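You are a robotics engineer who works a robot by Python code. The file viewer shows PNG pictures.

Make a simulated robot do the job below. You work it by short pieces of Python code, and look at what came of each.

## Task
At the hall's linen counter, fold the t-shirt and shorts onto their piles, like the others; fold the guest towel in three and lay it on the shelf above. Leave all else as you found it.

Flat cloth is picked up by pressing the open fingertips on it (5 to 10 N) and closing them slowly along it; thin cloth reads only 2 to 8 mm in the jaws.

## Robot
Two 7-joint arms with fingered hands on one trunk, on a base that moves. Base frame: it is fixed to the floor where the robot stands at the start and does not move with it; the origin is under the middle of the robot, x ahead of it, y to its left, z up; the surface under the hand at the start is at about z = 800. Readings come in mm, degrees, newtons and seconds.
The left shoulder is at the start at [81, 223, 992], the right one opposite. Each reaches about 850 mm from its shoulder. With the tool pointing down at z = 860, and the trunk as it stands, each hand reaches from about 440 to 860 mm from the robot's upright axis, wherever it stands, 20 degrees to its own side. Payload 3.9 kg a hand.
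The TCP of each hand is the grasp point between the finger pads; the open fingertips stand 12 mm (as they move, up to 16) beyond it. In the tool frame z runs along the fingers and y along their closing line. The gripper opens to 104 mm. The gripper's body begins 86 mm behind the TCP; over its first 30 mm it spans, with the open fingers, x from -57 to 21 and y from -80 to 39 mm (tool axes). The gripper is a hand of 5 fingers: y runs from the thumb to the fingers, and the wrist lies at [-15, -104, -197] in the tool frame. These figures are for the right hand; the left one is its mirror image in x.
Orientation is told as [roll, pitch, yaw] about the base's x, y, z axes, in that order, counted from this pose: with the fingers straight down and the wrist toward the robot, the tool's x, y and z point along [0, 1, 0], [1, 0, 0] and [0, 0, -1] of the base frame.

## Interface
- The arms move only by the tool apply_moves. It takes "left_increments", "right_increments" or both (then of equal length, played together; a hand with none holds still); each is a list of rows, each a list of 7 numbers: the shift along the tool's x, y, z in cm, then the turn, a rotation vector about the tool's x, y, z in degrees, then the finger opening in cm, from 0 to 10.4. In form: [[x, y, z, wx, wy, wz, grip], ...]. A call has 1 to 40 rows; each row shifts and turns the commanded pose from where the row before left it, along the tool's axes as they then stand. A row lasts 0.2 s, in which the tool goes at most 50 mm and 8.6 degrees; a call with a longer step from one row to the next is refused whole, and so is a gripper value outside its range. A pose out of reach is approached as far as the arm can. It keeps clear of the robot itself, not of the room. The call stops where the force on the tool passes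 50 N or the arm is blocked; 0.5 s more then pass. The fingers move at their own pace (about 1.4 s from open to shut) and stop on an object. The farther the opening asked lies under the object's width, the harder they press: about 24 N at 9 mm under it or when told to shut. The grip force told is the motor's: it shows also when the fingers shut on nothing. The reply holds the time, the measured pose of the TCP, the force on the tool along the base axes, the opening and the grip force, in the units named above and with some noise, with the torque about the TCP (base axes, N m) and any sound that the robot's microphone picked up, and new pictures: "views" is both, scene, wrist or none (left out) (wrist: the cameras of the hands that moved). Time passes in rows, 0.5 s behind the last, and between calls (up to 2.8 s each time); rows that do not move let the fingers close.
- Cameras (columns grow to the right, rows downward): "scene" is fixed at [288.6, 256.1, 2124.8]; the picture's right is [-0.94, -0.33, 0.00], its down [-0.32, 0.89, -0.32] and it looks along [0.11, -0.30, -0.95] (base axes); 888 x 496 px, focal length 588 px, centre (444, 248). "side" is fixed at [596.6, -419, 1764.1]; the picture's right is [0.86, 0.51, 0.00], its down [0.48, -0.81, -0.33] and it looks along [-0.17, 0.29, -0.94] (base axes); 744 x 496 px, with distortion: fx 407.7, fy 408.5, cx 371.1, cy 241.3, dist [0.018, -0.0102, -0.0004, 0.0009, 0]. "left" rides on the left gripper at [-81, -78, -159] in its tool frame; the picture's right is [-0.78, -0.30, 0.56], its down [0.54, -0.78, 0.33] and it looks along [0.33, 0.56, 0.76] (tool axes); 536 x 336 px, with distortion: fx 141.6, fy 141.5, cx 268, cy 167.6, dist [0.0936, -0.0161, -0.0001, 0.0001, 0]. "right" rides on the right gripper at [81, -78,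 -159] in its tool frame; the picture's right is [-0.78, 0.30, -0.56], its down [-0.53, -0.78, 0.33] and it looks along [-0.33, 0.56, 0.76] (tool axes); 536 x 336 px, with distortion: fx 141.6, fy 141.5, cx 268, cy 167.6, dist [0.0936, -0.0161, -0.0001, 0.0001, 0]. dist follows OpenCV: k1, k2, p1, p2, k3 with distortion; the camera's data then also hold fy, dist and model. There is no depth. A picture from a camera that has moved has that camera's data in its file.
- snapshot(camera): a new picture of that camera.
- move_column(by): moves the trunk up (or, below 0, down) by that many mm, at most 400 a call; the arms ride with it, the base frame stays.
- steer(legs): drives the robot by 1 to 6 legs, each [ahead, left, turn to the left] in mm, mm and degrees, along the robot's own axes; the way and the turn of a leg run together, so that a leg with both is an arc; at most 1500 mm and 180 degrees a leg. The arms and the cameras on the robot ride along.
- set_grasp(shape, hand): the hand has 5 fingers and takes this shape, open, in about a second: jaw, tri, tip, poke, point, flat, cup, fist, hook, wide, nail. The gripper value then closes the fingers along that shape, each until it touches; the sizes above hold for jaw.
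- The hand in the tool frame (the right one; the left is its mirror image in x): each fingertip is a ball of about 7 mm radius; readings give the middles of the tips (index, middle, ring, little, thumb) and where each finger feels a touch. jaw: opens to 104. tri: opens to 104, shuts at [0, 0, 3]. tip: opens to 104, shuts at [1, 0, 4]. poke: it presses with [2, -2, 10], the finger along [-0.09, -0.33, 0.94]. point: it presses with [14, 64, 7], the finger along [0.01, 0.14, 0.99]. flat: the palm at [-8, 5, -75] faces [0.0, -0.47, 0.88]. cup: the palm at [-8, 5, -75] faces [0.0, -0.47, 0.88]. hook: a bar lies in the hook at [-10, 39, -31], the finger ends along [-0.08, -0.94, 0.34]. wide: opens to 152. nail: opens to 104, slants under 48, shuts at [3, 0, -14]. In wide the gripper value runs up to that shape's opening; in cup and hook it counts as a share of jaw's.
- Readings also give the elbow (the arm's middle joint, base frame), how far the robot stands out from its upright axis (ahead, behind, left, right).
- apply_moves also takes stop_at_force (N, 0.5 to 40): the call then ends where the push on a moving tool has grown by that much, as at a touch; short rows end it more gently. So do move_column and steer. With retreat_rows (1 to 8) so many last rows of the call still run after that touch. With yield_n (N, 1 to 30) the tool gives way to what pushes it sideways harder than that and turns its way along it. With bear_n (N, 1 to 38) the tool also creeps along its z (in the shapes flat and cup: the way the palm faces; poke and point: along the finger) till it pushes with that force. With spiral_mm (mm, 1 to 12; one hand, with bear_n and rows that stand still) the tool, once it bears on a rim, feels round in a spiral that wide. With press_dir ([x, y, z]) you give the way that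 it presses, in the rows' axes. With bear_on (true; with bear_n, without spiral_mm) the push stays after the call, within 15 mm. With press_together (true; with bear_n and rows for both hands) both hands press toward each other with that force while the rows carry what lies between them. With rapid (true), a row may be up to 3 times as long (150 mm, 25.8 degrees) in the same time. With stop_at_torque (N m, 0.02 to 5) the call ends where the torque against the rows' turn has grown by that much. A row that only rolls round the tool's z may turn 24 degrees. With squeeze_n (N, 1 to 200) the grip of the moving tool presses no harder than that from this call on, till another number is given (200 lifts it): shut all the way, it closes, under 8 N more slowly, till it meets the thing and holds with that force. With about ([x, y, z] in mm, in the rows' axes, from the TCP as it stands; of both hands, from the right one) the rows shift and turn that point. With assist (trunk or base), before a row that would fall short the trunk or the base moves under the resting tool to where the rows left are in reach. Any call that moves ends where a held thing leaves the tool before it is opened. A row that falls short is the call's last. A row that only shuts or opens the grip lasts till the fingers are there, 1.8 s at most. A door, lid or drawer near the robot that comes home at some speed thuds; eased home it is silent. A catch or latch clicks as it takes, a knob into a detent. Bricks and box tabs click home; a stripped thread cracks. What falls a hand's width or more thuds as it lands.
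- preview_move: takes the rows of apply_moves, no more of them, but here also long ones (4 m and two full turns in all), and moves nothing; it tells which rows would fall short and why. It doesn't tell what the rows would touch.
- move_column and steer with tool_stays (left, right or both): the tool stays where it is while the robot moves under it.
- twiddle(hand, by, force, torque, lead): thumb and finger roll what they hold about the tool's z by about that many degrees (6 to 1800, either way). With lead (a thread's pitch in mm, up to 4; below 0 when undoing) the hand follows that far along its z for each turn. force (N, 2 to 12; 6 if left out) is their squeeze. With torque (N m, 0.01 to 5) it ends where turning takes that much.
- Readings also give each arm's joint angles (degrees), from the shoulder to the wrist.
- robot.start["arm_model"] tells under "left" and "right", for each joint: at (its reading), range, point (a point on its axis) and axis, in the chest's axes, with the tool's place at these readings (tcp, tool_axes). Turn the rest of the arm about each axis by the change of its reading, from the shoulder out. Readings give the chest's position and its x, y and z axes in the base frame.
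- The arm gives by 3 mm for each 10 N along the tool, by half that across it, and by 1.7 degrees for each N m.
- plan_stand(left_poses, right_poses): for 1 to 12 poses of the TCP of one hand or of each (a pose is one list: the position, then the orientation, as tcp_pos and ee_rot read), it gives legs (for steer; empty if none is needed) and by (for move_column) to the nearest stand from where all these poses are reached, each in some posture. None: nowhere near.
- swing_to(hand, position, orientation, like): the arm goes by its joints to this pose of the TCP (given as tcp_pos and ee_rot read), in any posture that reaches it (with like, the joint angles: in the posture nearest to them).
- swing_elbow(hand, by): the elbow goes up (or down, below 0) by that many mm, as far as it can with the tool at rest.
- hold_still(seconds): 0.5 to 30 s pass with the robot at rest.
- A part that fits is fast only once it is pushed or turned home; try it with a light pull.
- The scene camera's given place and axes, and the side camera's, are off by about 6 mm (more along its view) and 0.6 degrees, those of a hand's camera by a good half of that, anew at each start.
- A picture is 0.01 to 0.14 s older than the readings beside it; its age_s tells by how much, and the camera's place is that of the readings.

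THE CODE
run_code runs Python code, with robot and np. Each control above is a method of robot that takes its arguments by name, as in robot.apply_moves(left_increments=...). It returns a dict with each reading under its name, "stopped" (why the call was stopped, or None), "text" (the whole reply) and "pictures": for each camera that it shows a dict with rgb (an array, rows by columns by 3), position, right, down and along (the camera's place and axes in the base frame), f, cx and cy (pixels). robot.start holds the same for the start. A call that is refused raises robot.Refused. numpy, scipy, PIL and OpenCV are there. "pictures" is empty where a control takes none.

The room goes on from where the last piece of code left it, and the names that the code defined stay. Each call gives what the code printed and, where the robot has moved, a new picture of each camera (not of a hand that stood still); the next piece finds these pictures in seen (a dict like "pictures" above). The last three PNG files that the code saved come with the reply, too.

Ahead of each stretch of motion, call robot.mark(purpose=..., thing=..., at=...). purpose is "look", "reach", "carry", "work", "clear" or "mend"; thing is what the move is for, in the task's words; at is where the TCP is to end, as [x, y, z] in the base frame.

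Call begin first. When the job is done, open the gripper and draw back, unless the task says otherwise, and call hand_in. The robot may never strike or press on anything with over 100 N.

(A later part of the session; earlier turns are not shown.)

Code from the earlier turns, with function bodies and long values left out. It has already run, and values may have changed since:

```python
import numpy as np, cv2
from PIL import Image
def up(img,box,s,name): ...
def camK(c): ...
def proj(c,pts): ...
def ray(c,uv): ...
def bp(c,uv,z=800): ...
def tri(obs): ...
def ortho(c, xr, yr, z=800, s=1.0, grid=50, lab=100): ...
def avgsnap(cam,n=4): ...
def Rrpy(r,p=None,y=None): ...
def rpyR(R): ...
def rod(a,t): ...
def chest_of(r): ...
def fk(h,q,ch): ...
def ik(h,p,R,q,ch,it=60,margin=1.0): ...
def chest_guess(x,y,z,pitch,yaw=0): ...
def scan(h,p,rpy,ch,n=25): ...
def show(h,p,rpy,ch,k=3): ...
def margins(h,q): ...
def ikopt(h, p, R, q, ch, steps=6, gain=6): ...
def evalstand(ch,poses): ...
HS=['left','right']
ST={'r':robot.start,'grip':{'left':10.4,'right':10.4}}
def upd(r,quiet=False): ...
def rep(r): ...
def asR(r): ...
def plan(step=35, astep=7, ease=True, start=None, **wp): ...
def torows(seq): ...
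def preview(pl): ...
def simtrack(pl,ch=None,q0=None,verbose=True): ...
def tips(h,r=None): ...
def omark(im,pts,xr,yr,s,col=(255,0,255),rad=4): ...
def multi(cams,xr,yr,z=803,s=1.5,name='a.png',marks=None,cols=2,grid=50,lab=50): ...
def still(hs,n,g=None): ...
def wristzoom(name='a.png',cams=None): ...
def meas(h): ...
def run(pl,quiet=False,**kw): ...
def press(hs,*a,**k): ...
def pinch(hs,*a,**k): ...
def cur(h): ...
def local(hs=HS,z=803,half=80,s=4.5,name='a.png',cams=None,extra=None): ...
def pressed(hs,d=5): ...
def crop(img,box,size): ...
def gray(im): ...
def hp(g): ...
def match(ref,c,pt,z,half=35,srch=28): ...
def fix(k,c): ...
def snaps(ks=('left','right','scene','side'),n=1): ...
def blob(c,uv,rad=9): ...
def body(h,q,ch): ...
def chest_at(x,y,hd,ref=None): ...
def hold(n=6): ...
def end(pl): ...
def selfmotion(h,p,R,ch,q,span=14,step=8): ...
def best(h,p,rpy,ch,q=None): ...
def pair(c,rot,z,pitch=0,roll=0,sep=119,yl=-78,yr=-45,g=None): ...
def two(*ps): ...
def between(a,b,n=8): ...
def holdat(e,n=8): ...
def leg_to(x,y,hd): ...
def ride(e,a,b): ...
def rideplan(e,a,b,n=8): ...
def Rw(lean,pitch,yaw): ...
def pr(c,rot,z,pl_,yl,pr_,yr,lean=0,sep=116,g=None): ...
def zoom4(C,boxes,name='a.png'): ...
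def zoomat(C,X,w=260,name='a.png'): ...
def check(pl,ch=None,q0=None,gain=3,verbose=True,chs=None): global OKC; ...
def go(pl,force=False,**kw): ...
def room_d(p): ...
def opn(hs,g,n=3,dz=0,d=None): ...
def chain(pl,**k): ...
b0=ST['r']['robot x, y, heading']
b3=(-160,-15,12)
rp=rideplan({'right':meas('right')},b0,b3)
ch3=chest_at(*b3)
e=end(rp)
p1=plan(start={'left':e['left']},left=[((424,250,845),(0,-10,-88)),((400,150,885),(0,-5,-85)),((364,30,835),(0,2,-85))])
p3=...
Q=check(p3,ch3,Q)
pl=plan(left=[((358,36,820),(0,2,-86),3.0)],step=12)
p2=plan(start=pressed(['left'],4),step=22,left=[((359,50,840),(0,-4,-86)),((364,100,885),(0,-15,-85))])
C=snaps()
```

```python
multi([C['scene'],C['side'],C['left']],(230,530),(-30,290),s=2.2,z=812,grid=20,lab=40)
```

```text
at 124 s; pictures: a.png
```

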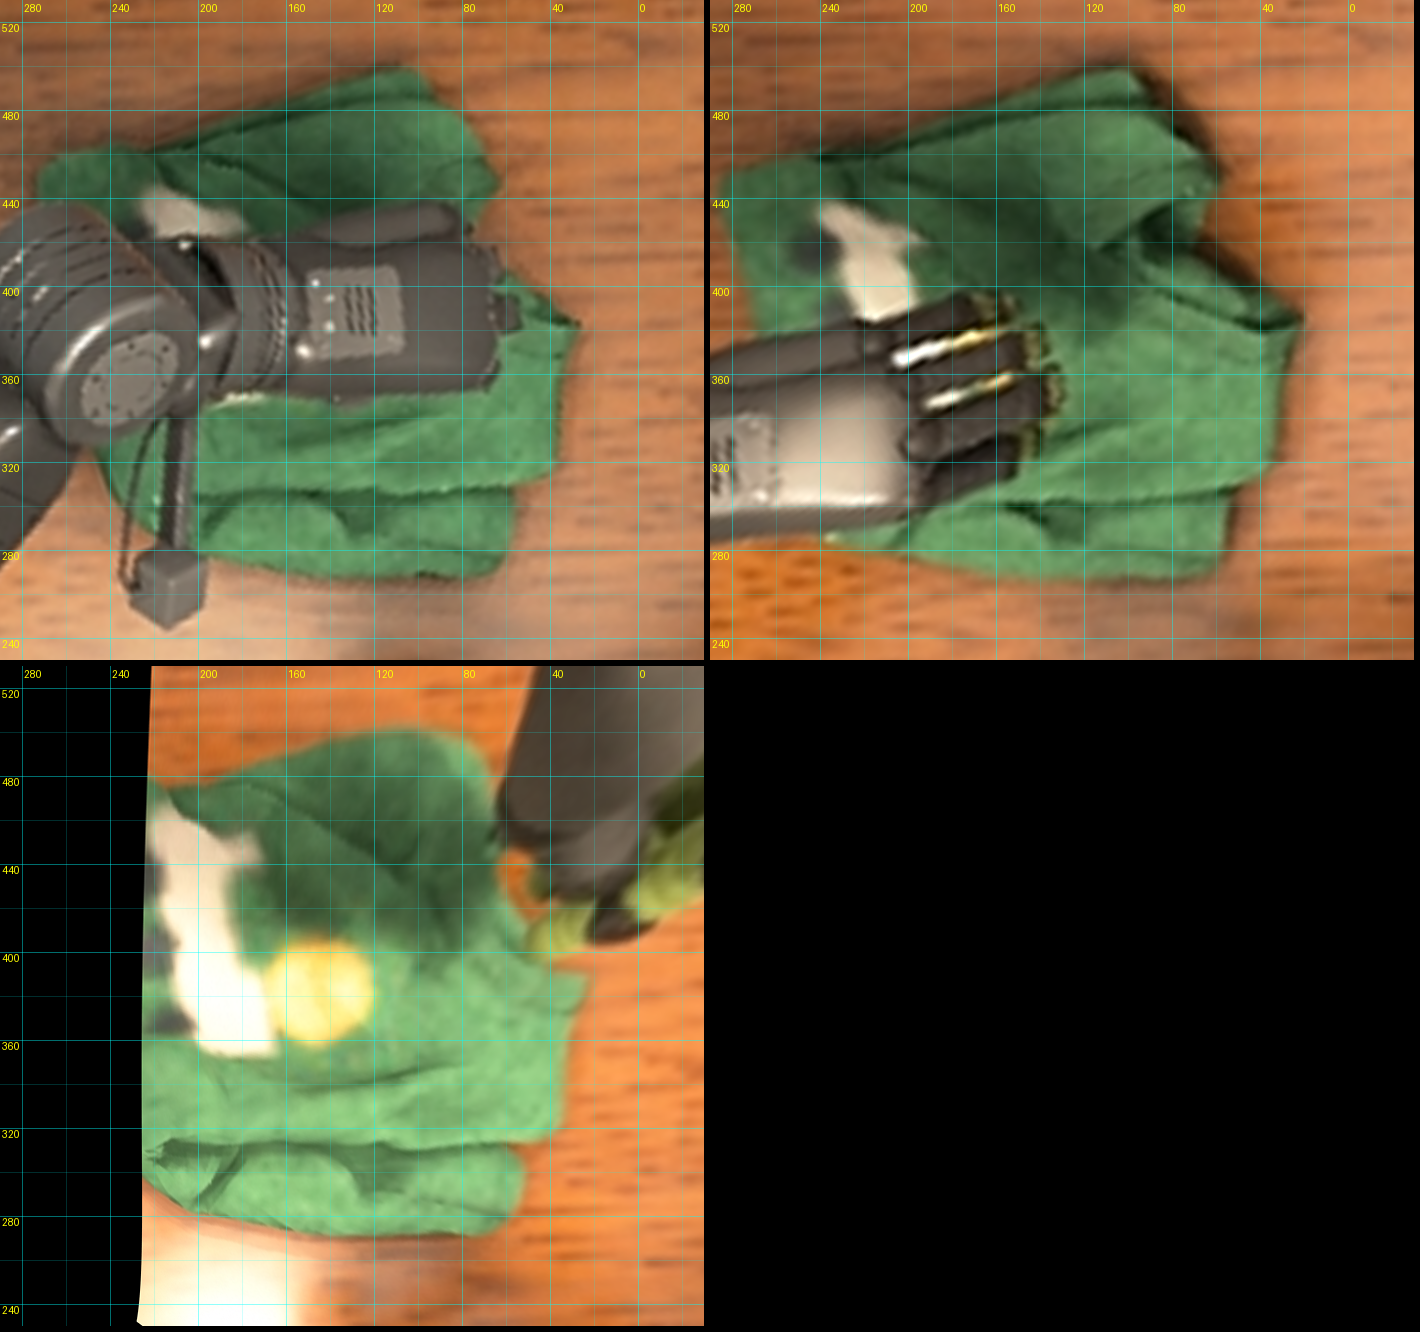

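```python
pl=plan(step=22,left=[((356,62,860),(0,-3,-88),4.0),((352,48,838),(0,2,-90),4.0),((352,48,820),(0,2,-90),4.0)])
r=go(pl,quiet=True)
r=pinch(['left'],7,0.5,pre=4,post=2)
p2=plan(start=pressed(['left'],5),step=14,left=[((356,48,832),(0,0,-90)),((385,50,846),(0,-3,-92))])
r=go(p2)
C=snaps();zoomat(C,[350,90,820],260)
```

```text
left err 0 margin 42(j2)  | elb [164. 368. 987.] q [102.  19. -83.  82. 110. -69. -42.]
  arm-arm 26 at row 6 of 7 OK
preview 7 rows: every row is in reach
t 130.0 stopped: None
  left [351.5, 48.6, 811.9] [0.1, 1.8, -89.8] F [-0.5, 0.2, 8.0] op 7.6 gf 24.1 elb [163. 368. 990.] q [103.  19. -85.  83. 111. -67. -42.]
  right [165.2, 87.2, 914.0] [0.0, -0.1, 40.0] F [0.7, -0.1, -0.3] op 42.1 gf 0.0 elb [ 252. -247. 1152.] q [134.  19. -86. 134.  82. -80.  92.]
   left_mean force : [-0.02, 0.39, 5.65]
   left_touch : [[-9.1, 13.1, 11.9], None, None, None, None]
   right_mean force : [0.11, -0.07, 0.01]
   left joints allow a turn about the tool's z of : [100.0, -70.0]
   trunk travel left (down, up) : [-127.0, 264.0]
   robot x, y, heading : [-160.7, -18.5, 11.9]
   stands out : [603.0, 439.0, 380.0, 375.0]
   chest position : [-118.7, -9.3, 1005.5]
   stops so far : 1
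left err 0 margin 39(j2) top 47(b2 r0) | elb [171. 352. 988.] q [102.  16. -79.  71. 115. -74. -51.]
  arm-arm 27 at row 0 of 7 OK
preview 7 rows: every row is in reach
t 131.8 stopped: None
  left [386.8, 50.0, 847.5] [0.1, -2.6, -91.9] F [-0.6, -0.8, 0.5] op 3.5 gf 24.0 elb [170. 351. 993.] q [103.  16. -80.  72. 116. -73. -51.]
  right [165.4, 87.1, 914.0] [0.0, -0.1, 40.0] F [0.4, 0.2, 0.5] op 42.1 gf 0.1 elb [ 252. -247. 1152.] q [134.  19. -86. 134.  82. -80.  92.]
   left joints allow a turn about the tool's z of : [60.0, -200.0]
   trunk travel left (down, up) : [-127.0, 265.0]
   robot x, y, heading : [-160.7, -18.5, 11.9]
   stands out : [645.0, 439.0, 367.0, 375.0]
   chest position : [-118.0, -9.4, 1005.5]
   stops so far : 1
at 132 s; pictures: scene, left, side, a.png
```

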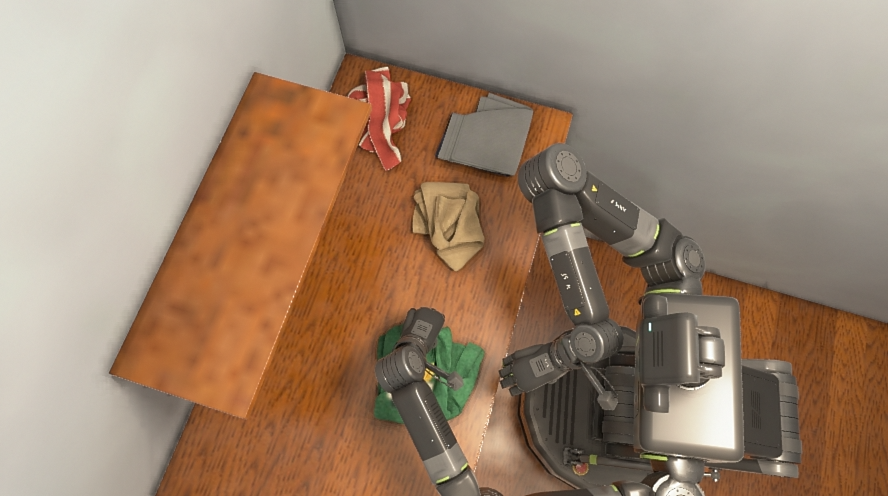

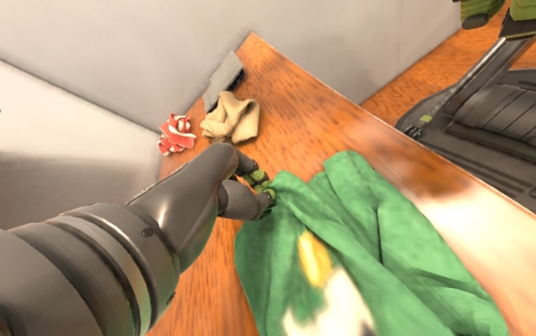

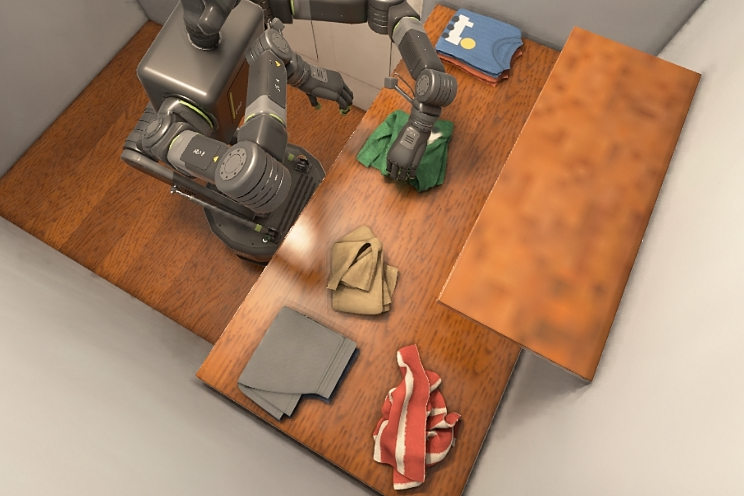

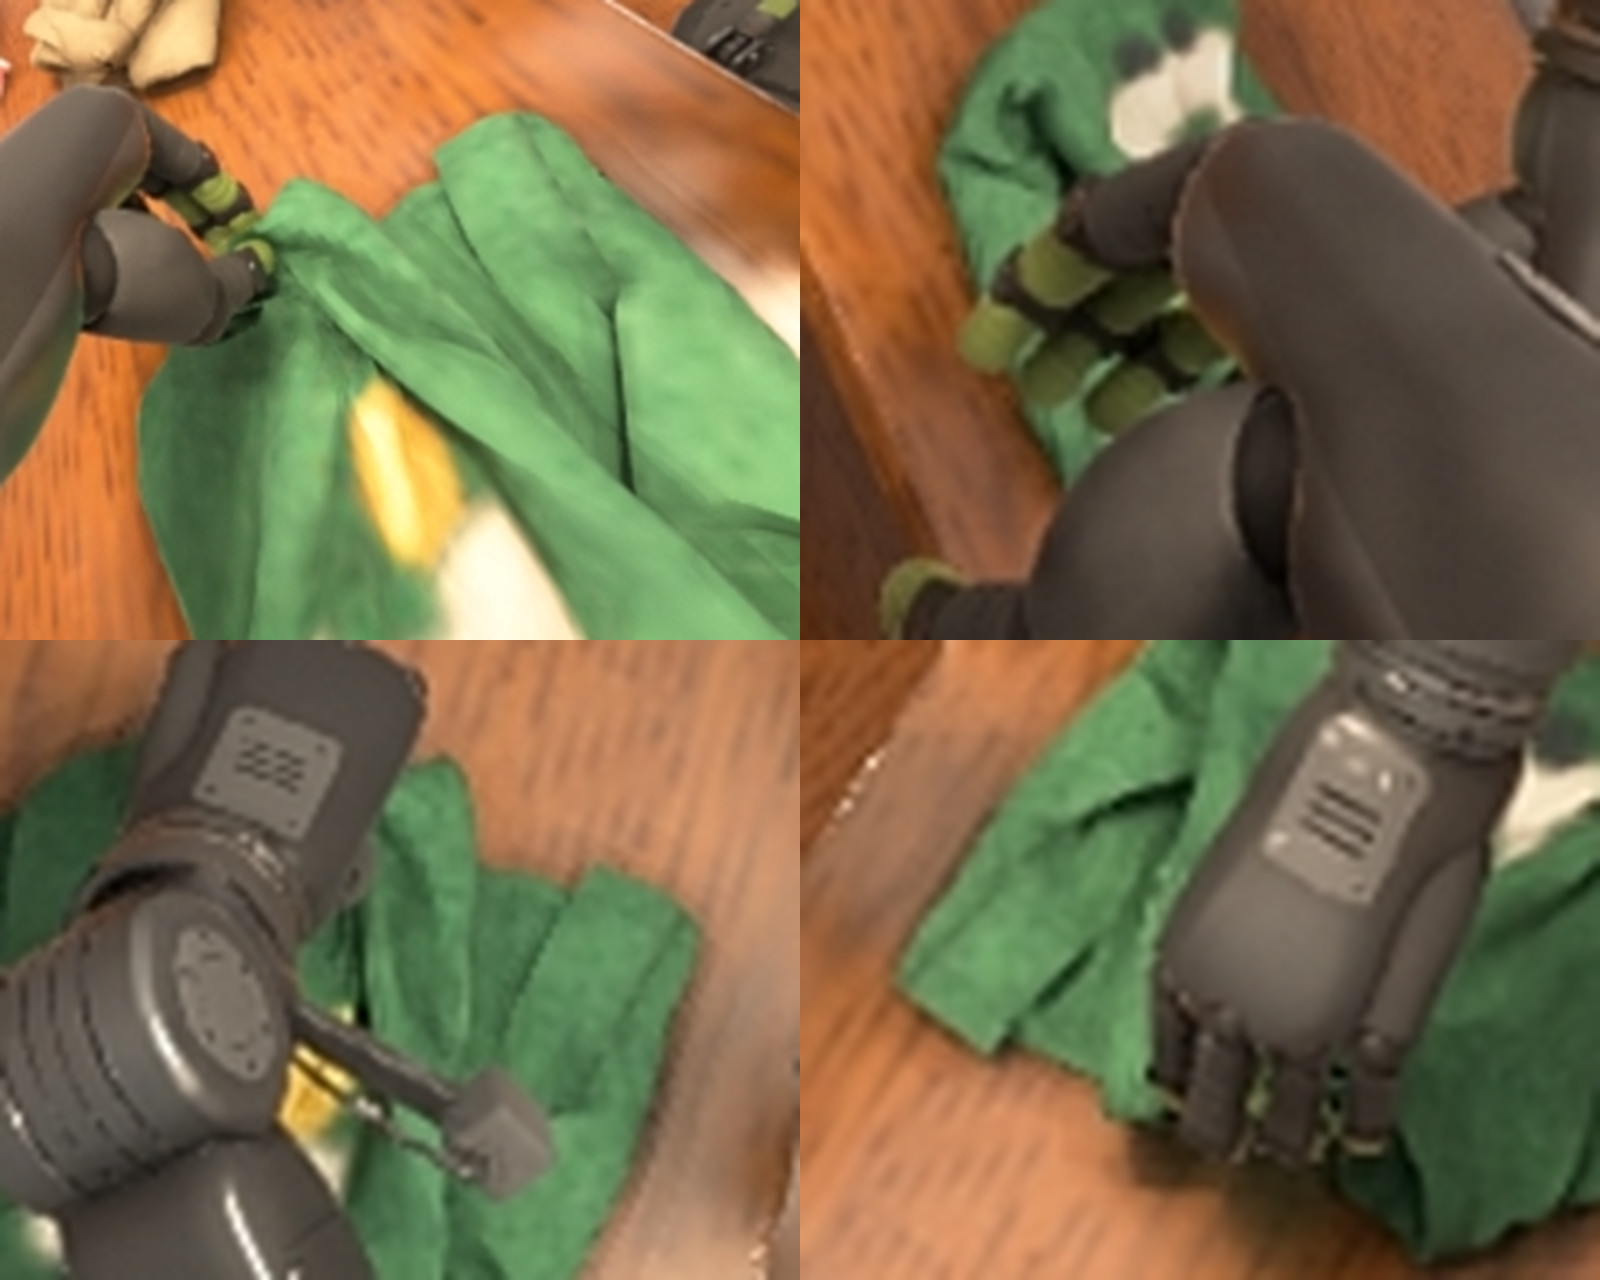

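```python
rep(ST['r'])
C=snaps(n=1)
multi([C['scene'],C['side'],C['left']],(220,520),(-30,290),s=2.2,z=810,grid=20,lab=40)
```

```text
t 131.8 stopped: None
  left [386.8, 50.0, 847.5] [0.1, -2.6, -91.9] F [-0.6, -0.8, 0.5] op 3.5 gf 24.0 elb [170. 351. 993.] q [103.  16. -80.  72. 116. -73. -51.]
  right [165.4, 87.1, 914.0] [0.0, -0.1, 40.0] F [0.4, 0.2, 0.5] op 42.1 gf 0.1 elb [ 252. -247. 1152.] q [134.  19. -86. 134.  82. -80.  92.]
   trunk travel left (down, up) : [-127.0, 265.0]
   robot x, y, heading : [-160.7, -18.5, 11.9]
   stands out : [645.0, 439.0, 367.0, 375.0]
   chest position : [-118.0, -9.4, 1005.5]
   arm_model : {'left': {'at': [100.21, 18.32, -51.15, 101.01, 52.27, -115.17, 60.25], 'range': [[-66.0, 170.0], [-23.0, 147.0], [-147.0, 147.0], [2.0, 144.0], [-164.0, 164.0], [-115.0, 115.0], [-172.0, 172.0]], 'point': [[39.4, 154.3, -1.3], [39.5, 223.8, -1.3], [131.3, 254.7, 15.3], [348.1, 312.0, 67.2], [361.9, 239.3, 132.7], [351.3, 77.9, 259.6], [394.3, 77.9, 225.3]], 'axis': [[-0.0002, -1.0, 0.0007], [-0.1781, 0.0008, 0.984], [-0.9342, -0.3143, -0.1688], [0.3326, -0.596, -0.7308], [0.0516, 0.7853, -0.617], [-0.5412, -0.4972, -0.6782], [-0.7816, -0.0001, 0.6238]], 'slides': [False, False, False, False, False, False, False], 'tcp': [501.6, 62.8, 94.6], 'tool_axes': [[-0.0007, 1.0, -0.0008], [0.9685, 0.0009, 0.2488], [0.2488, -0.0006, -0.9685]]}, 'right': {'at': [13.33, 84.84, 55.38, 130.76, 98.29, -105.64, 38.09], 'range': [[-66.0, 170.0], [-23.0, 147.0], [-147.0, 147.0], [2.0, 144.0], [-164.0, 164.0], [-115.0, 115.0], [-172.0, 172.0]], 'point': [[39.4, -152.8, -1.0], [39.4, -222.3, -1.0], [41.4, -320.2, -9.5], [53.4, -550.1, -10.9], [83.8, -508.6, 73.5], [137.5, -386.3, 229.9], [180.5, -386.3, 195.6]], 'axis': [[-0.0002, -1.0, 0.0007], [-0.9729, 0.0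, -0.2314], [0.0206, -0.996, -0.0868], [-0.9316, -0.0507, 0.36], [0.2615, 0.5946, 0.7603], [0.3842, -0.7868, 0.4831], [0.7821, -0.0006, -0.6231]], 'slides': [False, False, False, False, False, False, False], 'tcp': [287.9, -371.5, 64.9], 'tool_axes': [[0.0002, 1.0, -0.0008], [0.9683, 0.0, 0.2497], [0.2497, -0.0008, -0.9683]]}}
   left joints allow a turn about the tool's z of : [60.0, -200.0]
   right joints allow a turn about the tool's z of : [120.0, -240.0]
   left_mean force : [-0.02, 0.39, 5.65]
   right_mean force : [0.11, -0.07, 0.01]
   the left forearm leant on something, up to 22 N : 
   stops so far : 1
   stopped in row 12 (left hand) : the arm was blocked (forearm on something outside); the commanded pose is now the measured one
   the left forearm leant on something, up to 4 N : 
   left_touch : [[-9.1, 13.1, 11.9], None, None, None, None]
   stopped in row 7 (left hand) : the held thing left the tool; the commanded pose is now the measured one
at 132 s; pictures: a.png
```

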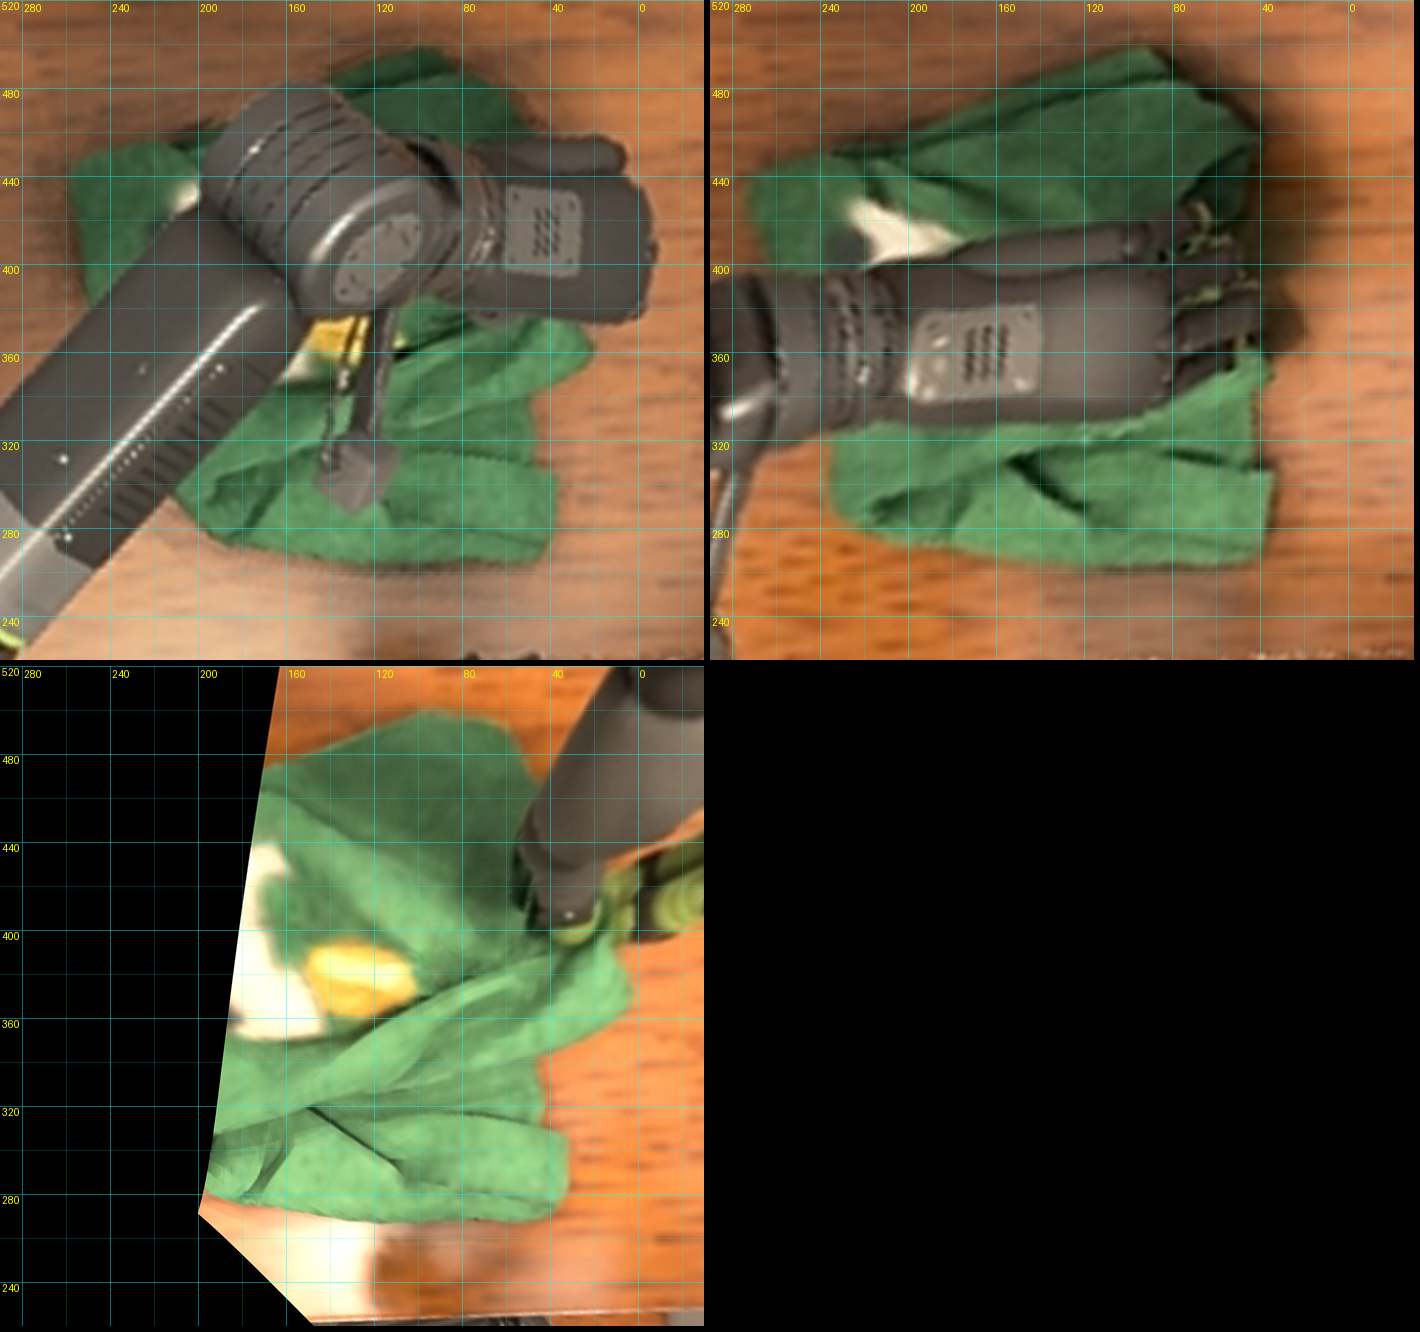

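```python
robot.mark(purpose='mend',thing='t-shirt side flap',at=[281,66,813])
pl=plan(step=18,left=[((420,54,852),(0,-3,-94)),((442,58,853),(0,-3,-96))],right=[((240,72,880),(0,-2,25),4.0),((281,66,836),(0,-4,15),4.0)])
r=go(pl)
C=snaps(('right','left'))
im=Image.new('RGB',(1450,720))
for k,h in enumerate(['right','left']):
    xr,yr=(230,440),(-10,200);im.paste(omark(ortho(C[h],xr,yr,z=808,s=3.4,grid=10,lab=20),tips('right'),xr,yr,3.4,rad=22),(725*k,0))
im.save('a.png')
```

```text
left err 0 margin 27(j2)  | elb [ 193.  288. 1000.] q [104.   4. -77.  43. 118. -84. -68.]
right err 0 margin 11(j4)  | elb [ 274. -254. 1102.] q [ 125.   21. -103.  127.   62.  -84.  107.]
  arm-arm 68 at row 0 of 10 OK
preview 10 rows: every row is in reach
t 134.6 stopped: None
  left [441.9, 56.1, 852.9] [0.1, -3.2, -96.0] F [-0.7, -1.0, 1.0] op 3.5 gf 24.2 elb [ 192.  292. 1004.] q [105.   5. -79.  45. 120. -83. -68.]
  right [280.6, 66.0, 835.8] [0.2, -4.1, 14.9] F [-0.4, -0.5, -0.6] op 40.2 gf 0.1 elb [ 276. -251. 1098.] q [ 125.   21. -102.  128.   62.  -85.  108.]
   left joints allow a turn about the tool's z of : [10.0, -180.0]
   right joints allow a turn about the tool's z of : [80.0, -250.0]
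   trunk travel left (down, up) : [-127.0, 265.0]
   robot x, y, heading : [-160.7, -18.5, 11.9]
   stands out : [710.0, 439.0, 305.0, 388.0]
   chest position : [-118.0, -9.4, 1005.8]
   stops so far : 1
at 135 s; pictures: scene, right, left, side, a.png
```

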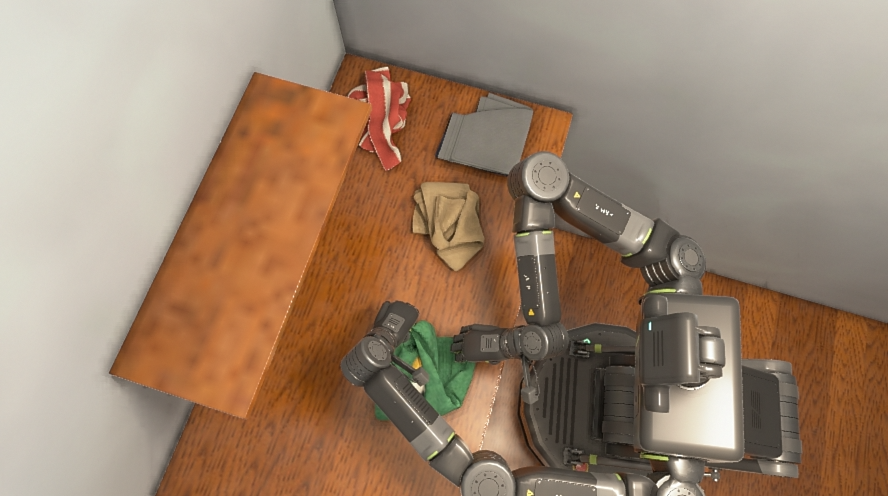

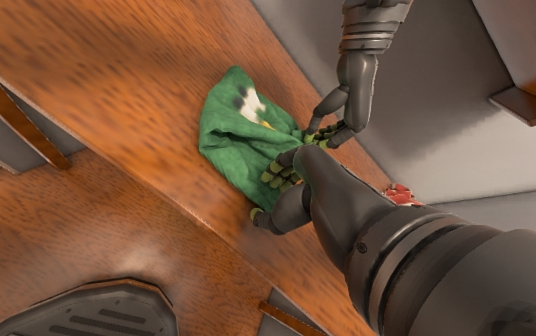

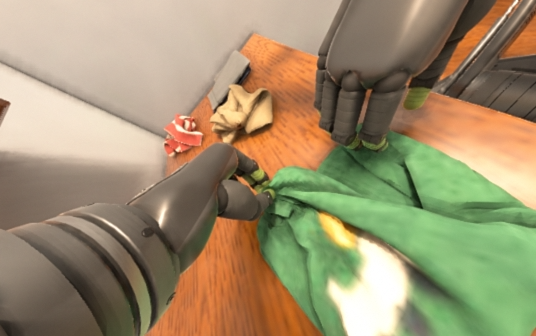

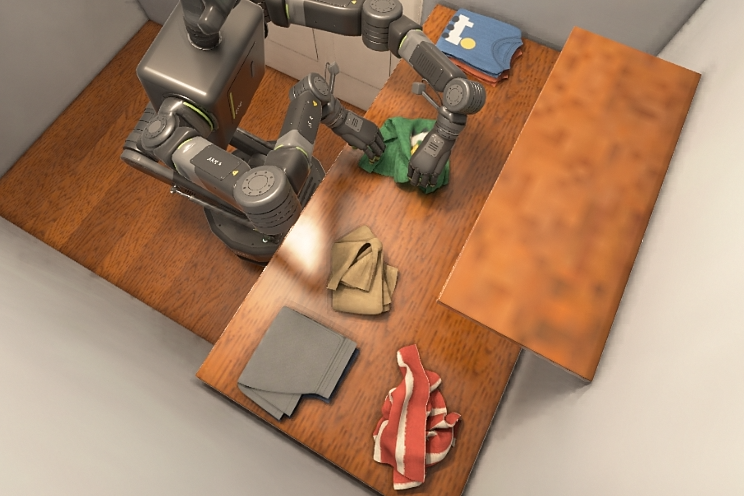

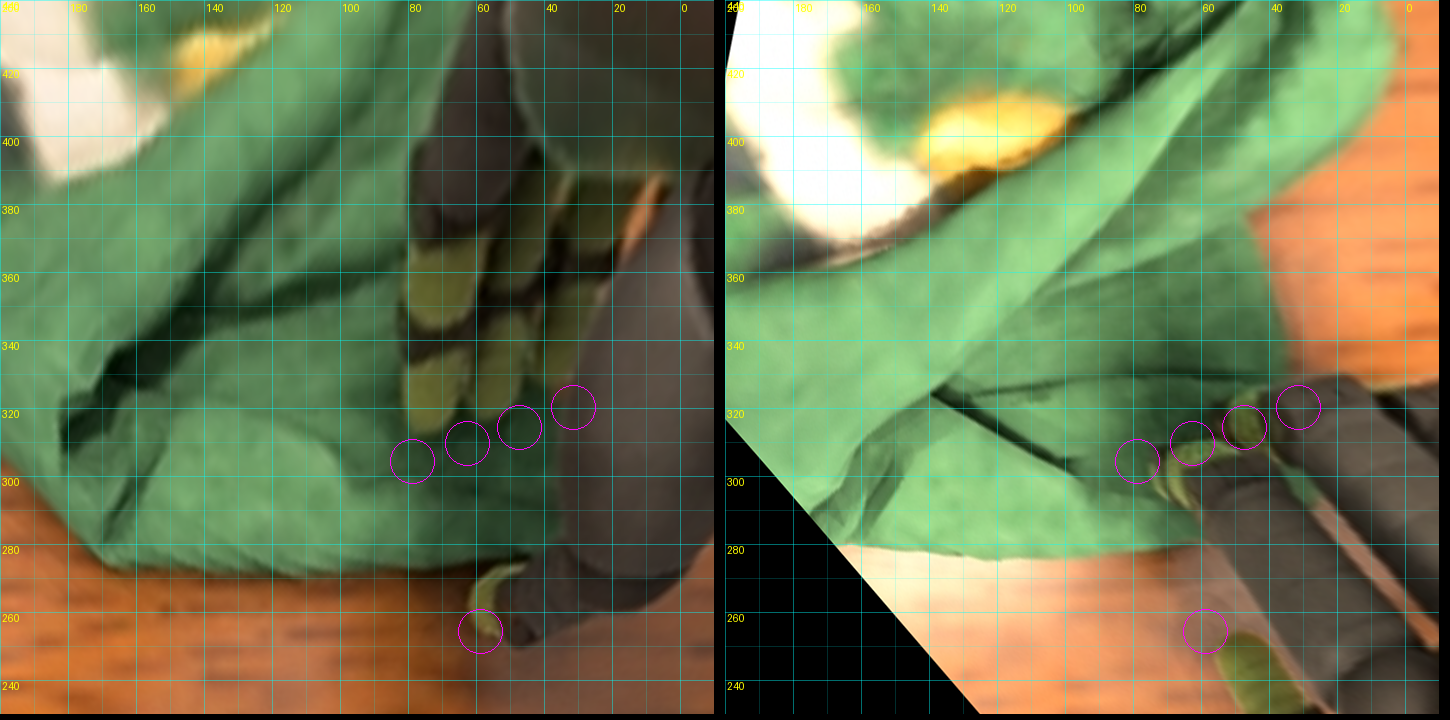

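```python
def pinch2(hs,F=7,dg=0.5,pre=4,post=2,stay=None,quiet=False,g_end=0):
    # stay[h]: +1 the fingers stay where they are, -1 the thumb stays
    rows={};n=int(np.ceil(max(ST['grip'][h] for h in hs)/dg))
    for h in hs:
        g0=ST['grip'][h];s=(stay or {}).get(h,0)*max(0,g0-0.8)/2/n
        rows[h+'_increments']=[[0,0,0,0,0,0,g0]]*pre+[[0,round(s,3),0,0,0,0,round(g0*(1-(i+1)/n),2)] for i in range(n)]+[[0,0,0,0,0,0,0]]*post
    r=robot.apply_moves(**rows,bear_n=F)
    for h in hs: ST['grip'][h]=0
    return upd(r,quiet)
_rep0=rep
def rep(r):
    print('t',r.get('clock'),'stopped:',r.get('stopped'),'base',r.get('robot x, y, heading'))
    for h in HS:
        if h+'_tcp_pos' in r: print(' ',h,r[h+'_tcp_pos'],r[h+'_ee_rot'],'F',r[h+'_force'],'op',r[h+'_opening'],'elb',np.round(r[h+'_elbow']),'q',np.round(r[h+'_joint angles']))
    for k,v in r.items():
        if k in ('stopped','text','clock','pictures','chest axes','arm_model','robot x, y, heading','stands out','chest position','trunk travel left (down, up)','stops so far') or 'joints allow' in k or 'mean force' in k: continue
        if any(k==h+s for h in HS for s in ['_tcp_pos','_ee_rot','_force','_torque','_opening','_gripper_force','_shape','_fingertips','_joint angles','_elbow','_touch']): continue
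        print('  ',k,':',v)
r=go(plan(right=[((290,60,821),(0,-4,12),4.0)],step=12),quiet=True)
r=pinch2(['right'],7,stay={'right':0.7})
p=meas('right')[0]
p2=plan(start=pressed(['right'],5),step=13,astep=5,right=[((p[0]+4,p[1]+1,834),(0,-3,13)),((330,70,848),(0,2,14)),((352,76,842),(0,8,15)),((364,79,831),(0,12,15))])
r=go(p2)
C=snaps();multi([C['scene'],C['side'],C['left'],C['right']],(250,520),(-30,290),s=2.2,z=812,grid=20,lab=40)
```

```text
right err 0 margin 17(j4)  | elb [ 277. -254. 1093.] q [ 123.   21. -105.  126.   60.  -85.  110.]
  arm-arm 70 at row 3 of 4 OK
preview 4 rows: every row is in reach
t 139.2 stopped: None base [-160.7, -18.5, 11.9]
  left [441.6, 56.0, 852.8] [0.1, -3.2, -96.0] F [0.8, 0.7, 0.3] op 3.5 elb [ 192.  292. 1004.] q [105.   5. -79.  45. 120. -83. -68.]
  right [300.2, 62.8, 813.0] [-0.2, -4.2, 11.9] F [-2.1, 0.9, 6.0] op 6.4 elb [ 280. -250. 1084.] q [ 122.   21. -105.  124.   58.  -85.  108.]
right err 0 margin 20(j4)  | elb [ 283. -252. 1071.] q [119.  21. -99.  99.  78. -78.  78.]
  arm-arm -11 at row 9 of 10 NOT OK
not run
at 139 s; pictures: scene, right, side, a.png
```

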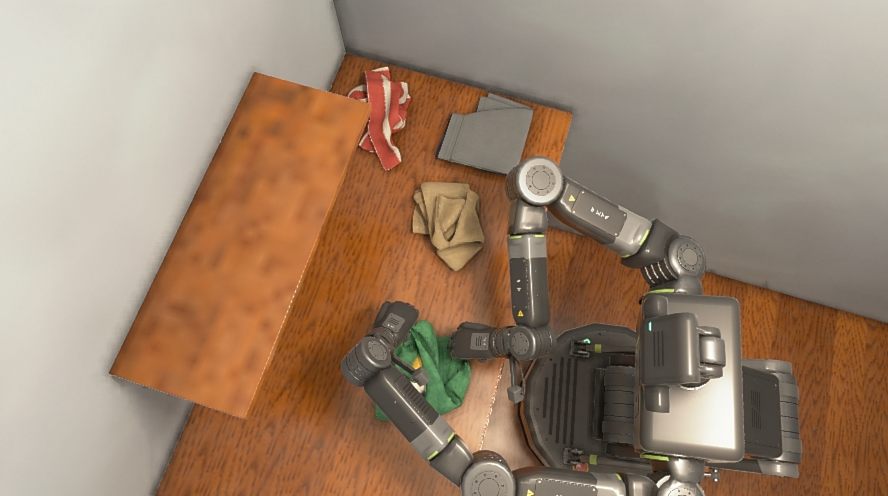

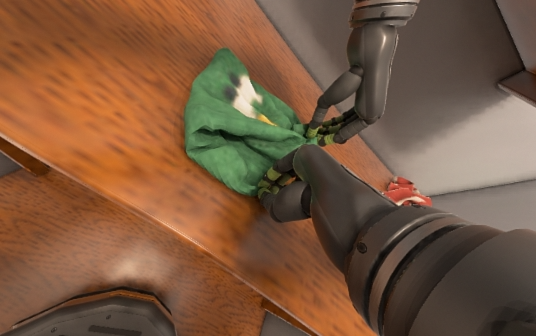

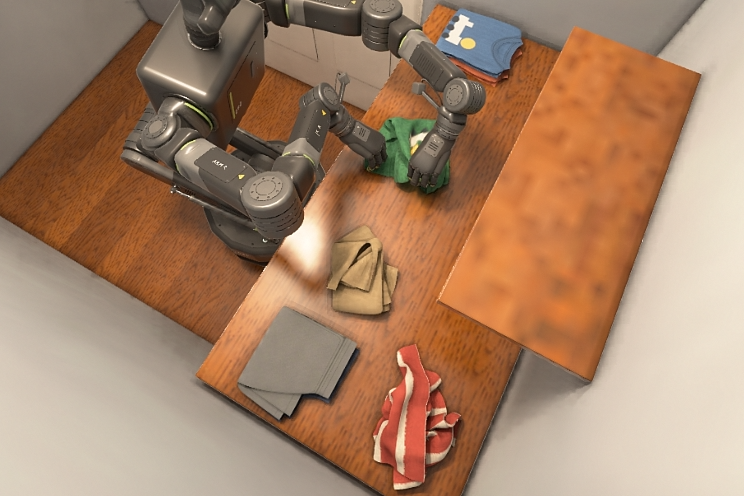

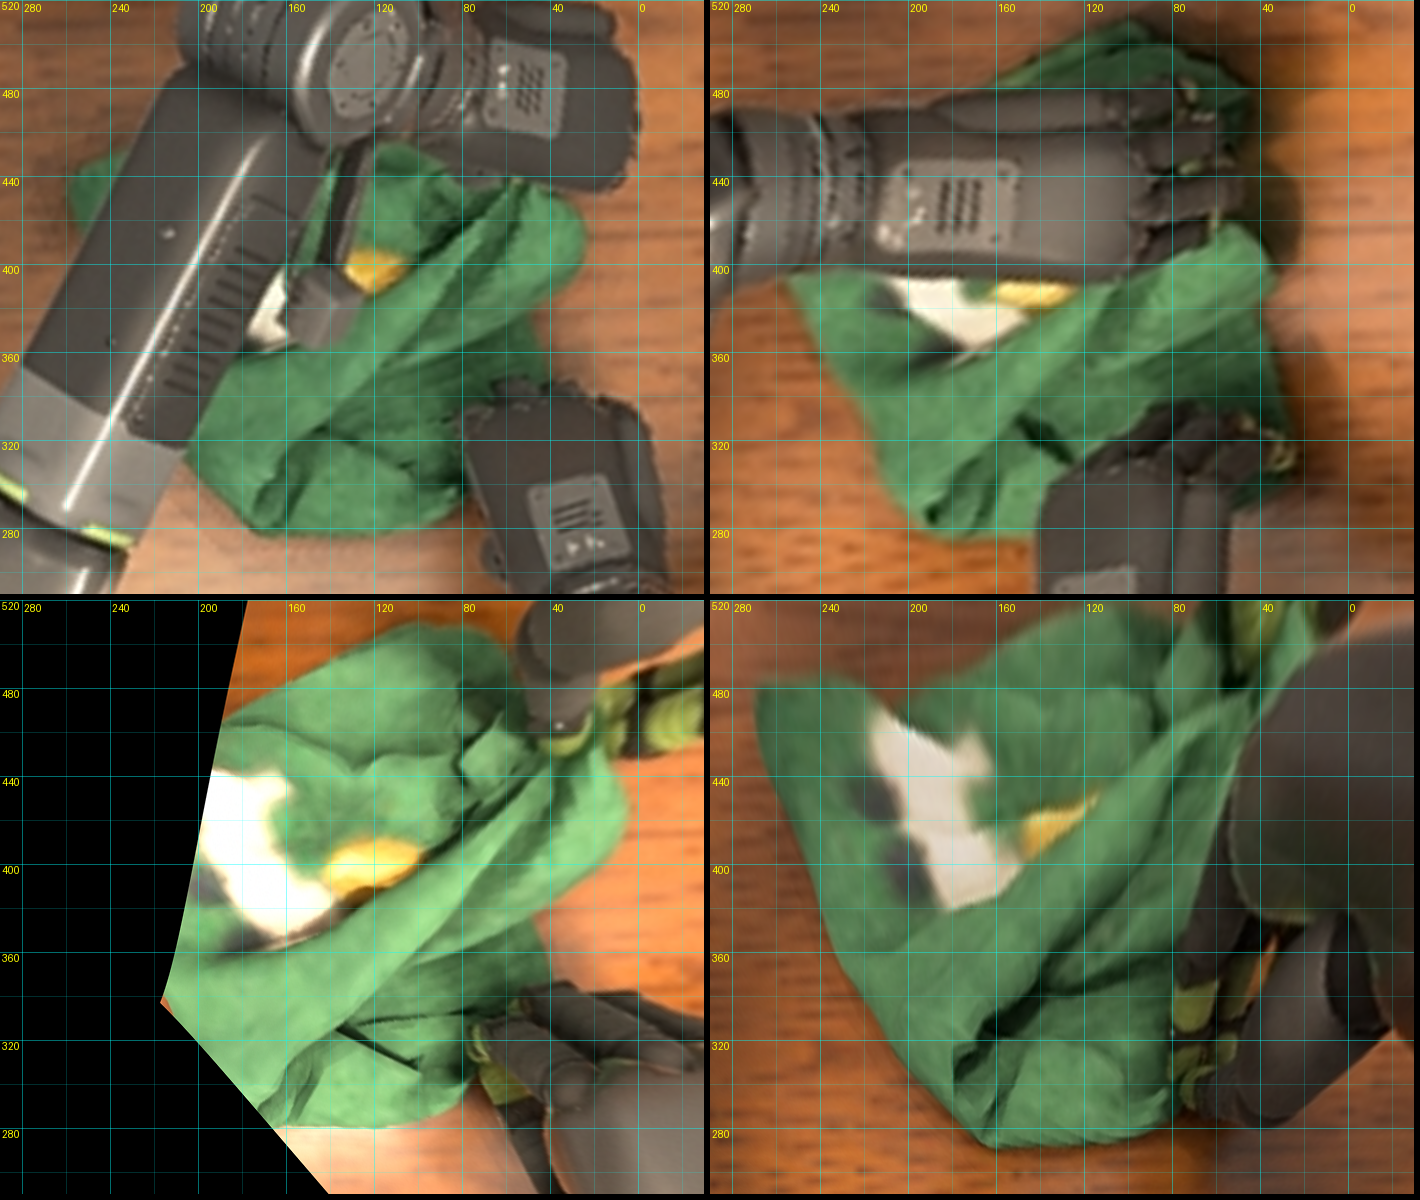

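```python
p2=plan(start=pressed(['right'],5),step=13,astep=5,right=[((304,64,834),(0,-4,14)),((328,72,848),(0,-6,18)),((350,80,842),(0,-8,20)),((364,84,831),(0,-9,20))])
r=go(p2)
C=snaps();multi([C['scene'],C['side'],C['left'],C['right']],(250,520),(-30,290),s=2.2,z=812,grid=20,lab=40)
```

```text
right err 0 margin 20(j4)  | elb [ 282. -272. 1060.] q [ 117.   24. -101.  116.   51.  -77.   91.]
  arm-arm 7 at row 9 of 10 NOT OK
not run
at 139 s; pictures: a.png
```

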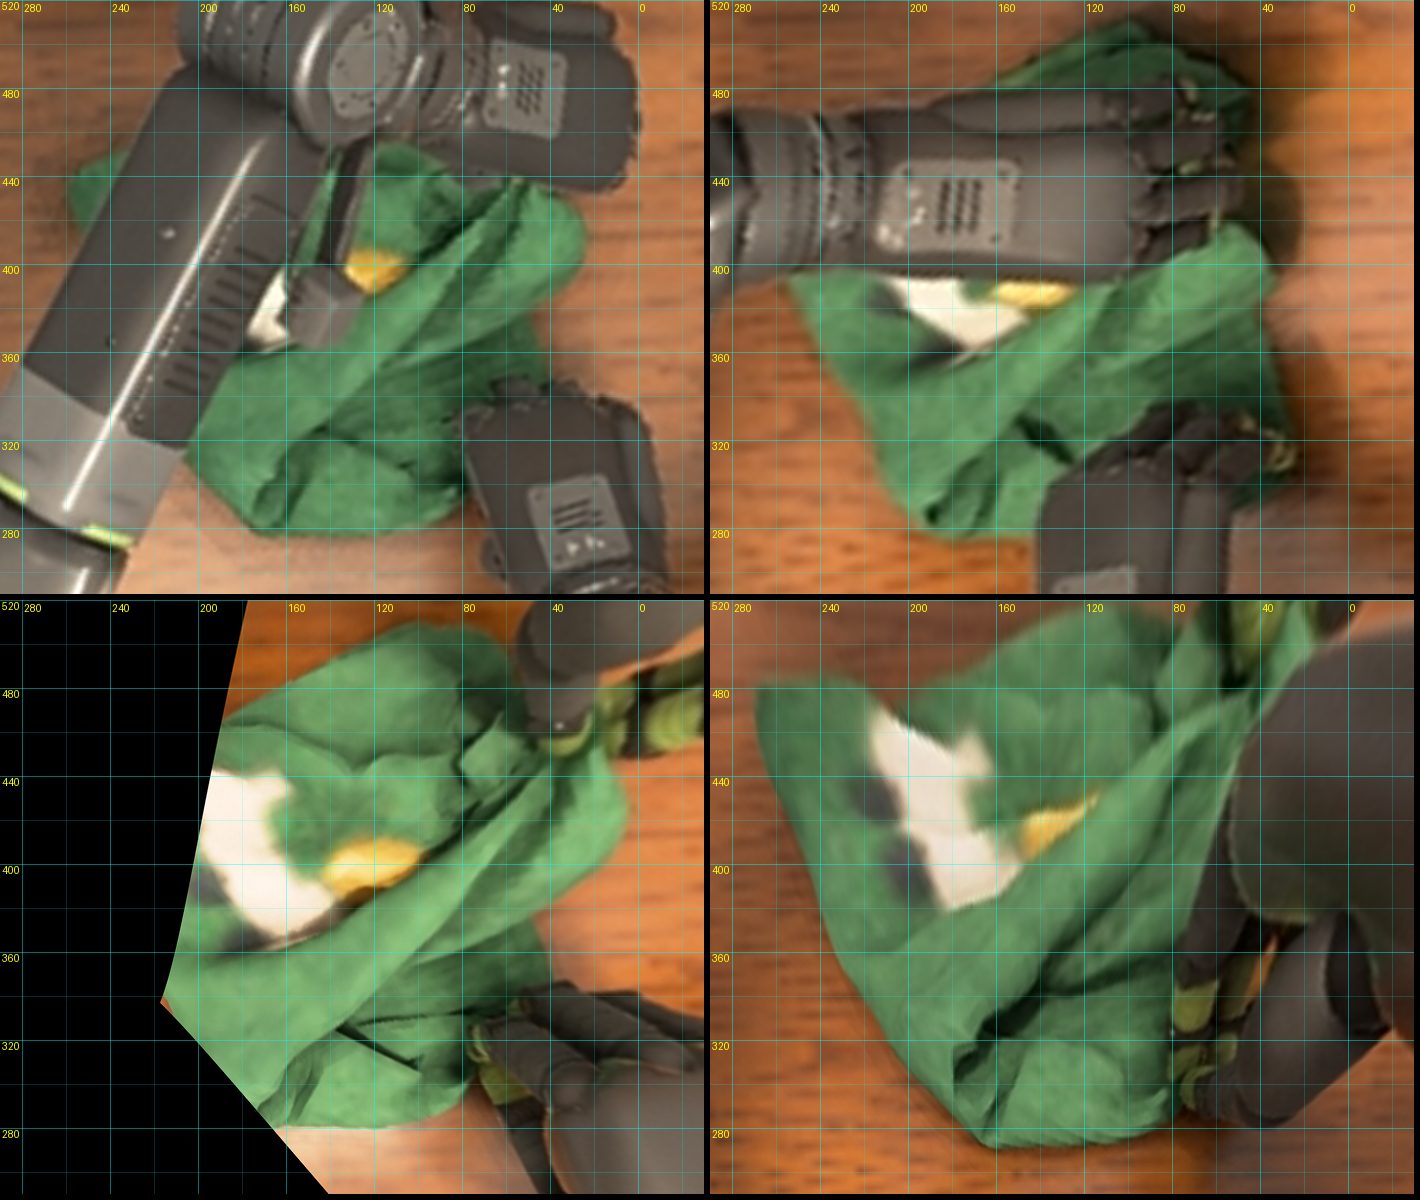

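```python
p2=plan(start=pressed(['right'],5),step=13,astep=5,right=[((304,64,834),(0,-5,14)),((328,71,848),(0,-9,18)),((350,79,842),(0,-13,20)),((363,82,832),(0,-16,20))])
r=go(p2)
if r: C=snaps(('scene','left'));multi([C['scene'],C['left']],(250,520),(-30,290),s=2.0,z=812,grid=20,lab=40)
```

```text
right err 0 margin 19(j4)  | elb [ 283. -276. 1055.] q [ 116.   25. -103.  120.   42.  -79.   97.]
  arm-arm 10 at row 9 of 10 OK
preview 10 rows: every row is in reach
t 141.5 stopped: None base [-160.7, -18.5, 11.9]
  left [441.9, 56.0, 852.8] [0.1, -3.2, -96.0] F [0.1, -0.5, 0.1] op 3.5 elb [ 194.  293. 1004.] q [105.   5. -79.  45. 120. -83. -68.]
  right [363.5, 82.8, 833.2] [0.0, -15.9, 20.1] F [0.9, -0.3, 0.0] op 2.3 elb [ 279. -271. 1079.] q [ 121.   24. -107.  121.   43.  -76.  100.]
at 142 s; pictures: scene, right, side, a.png
```

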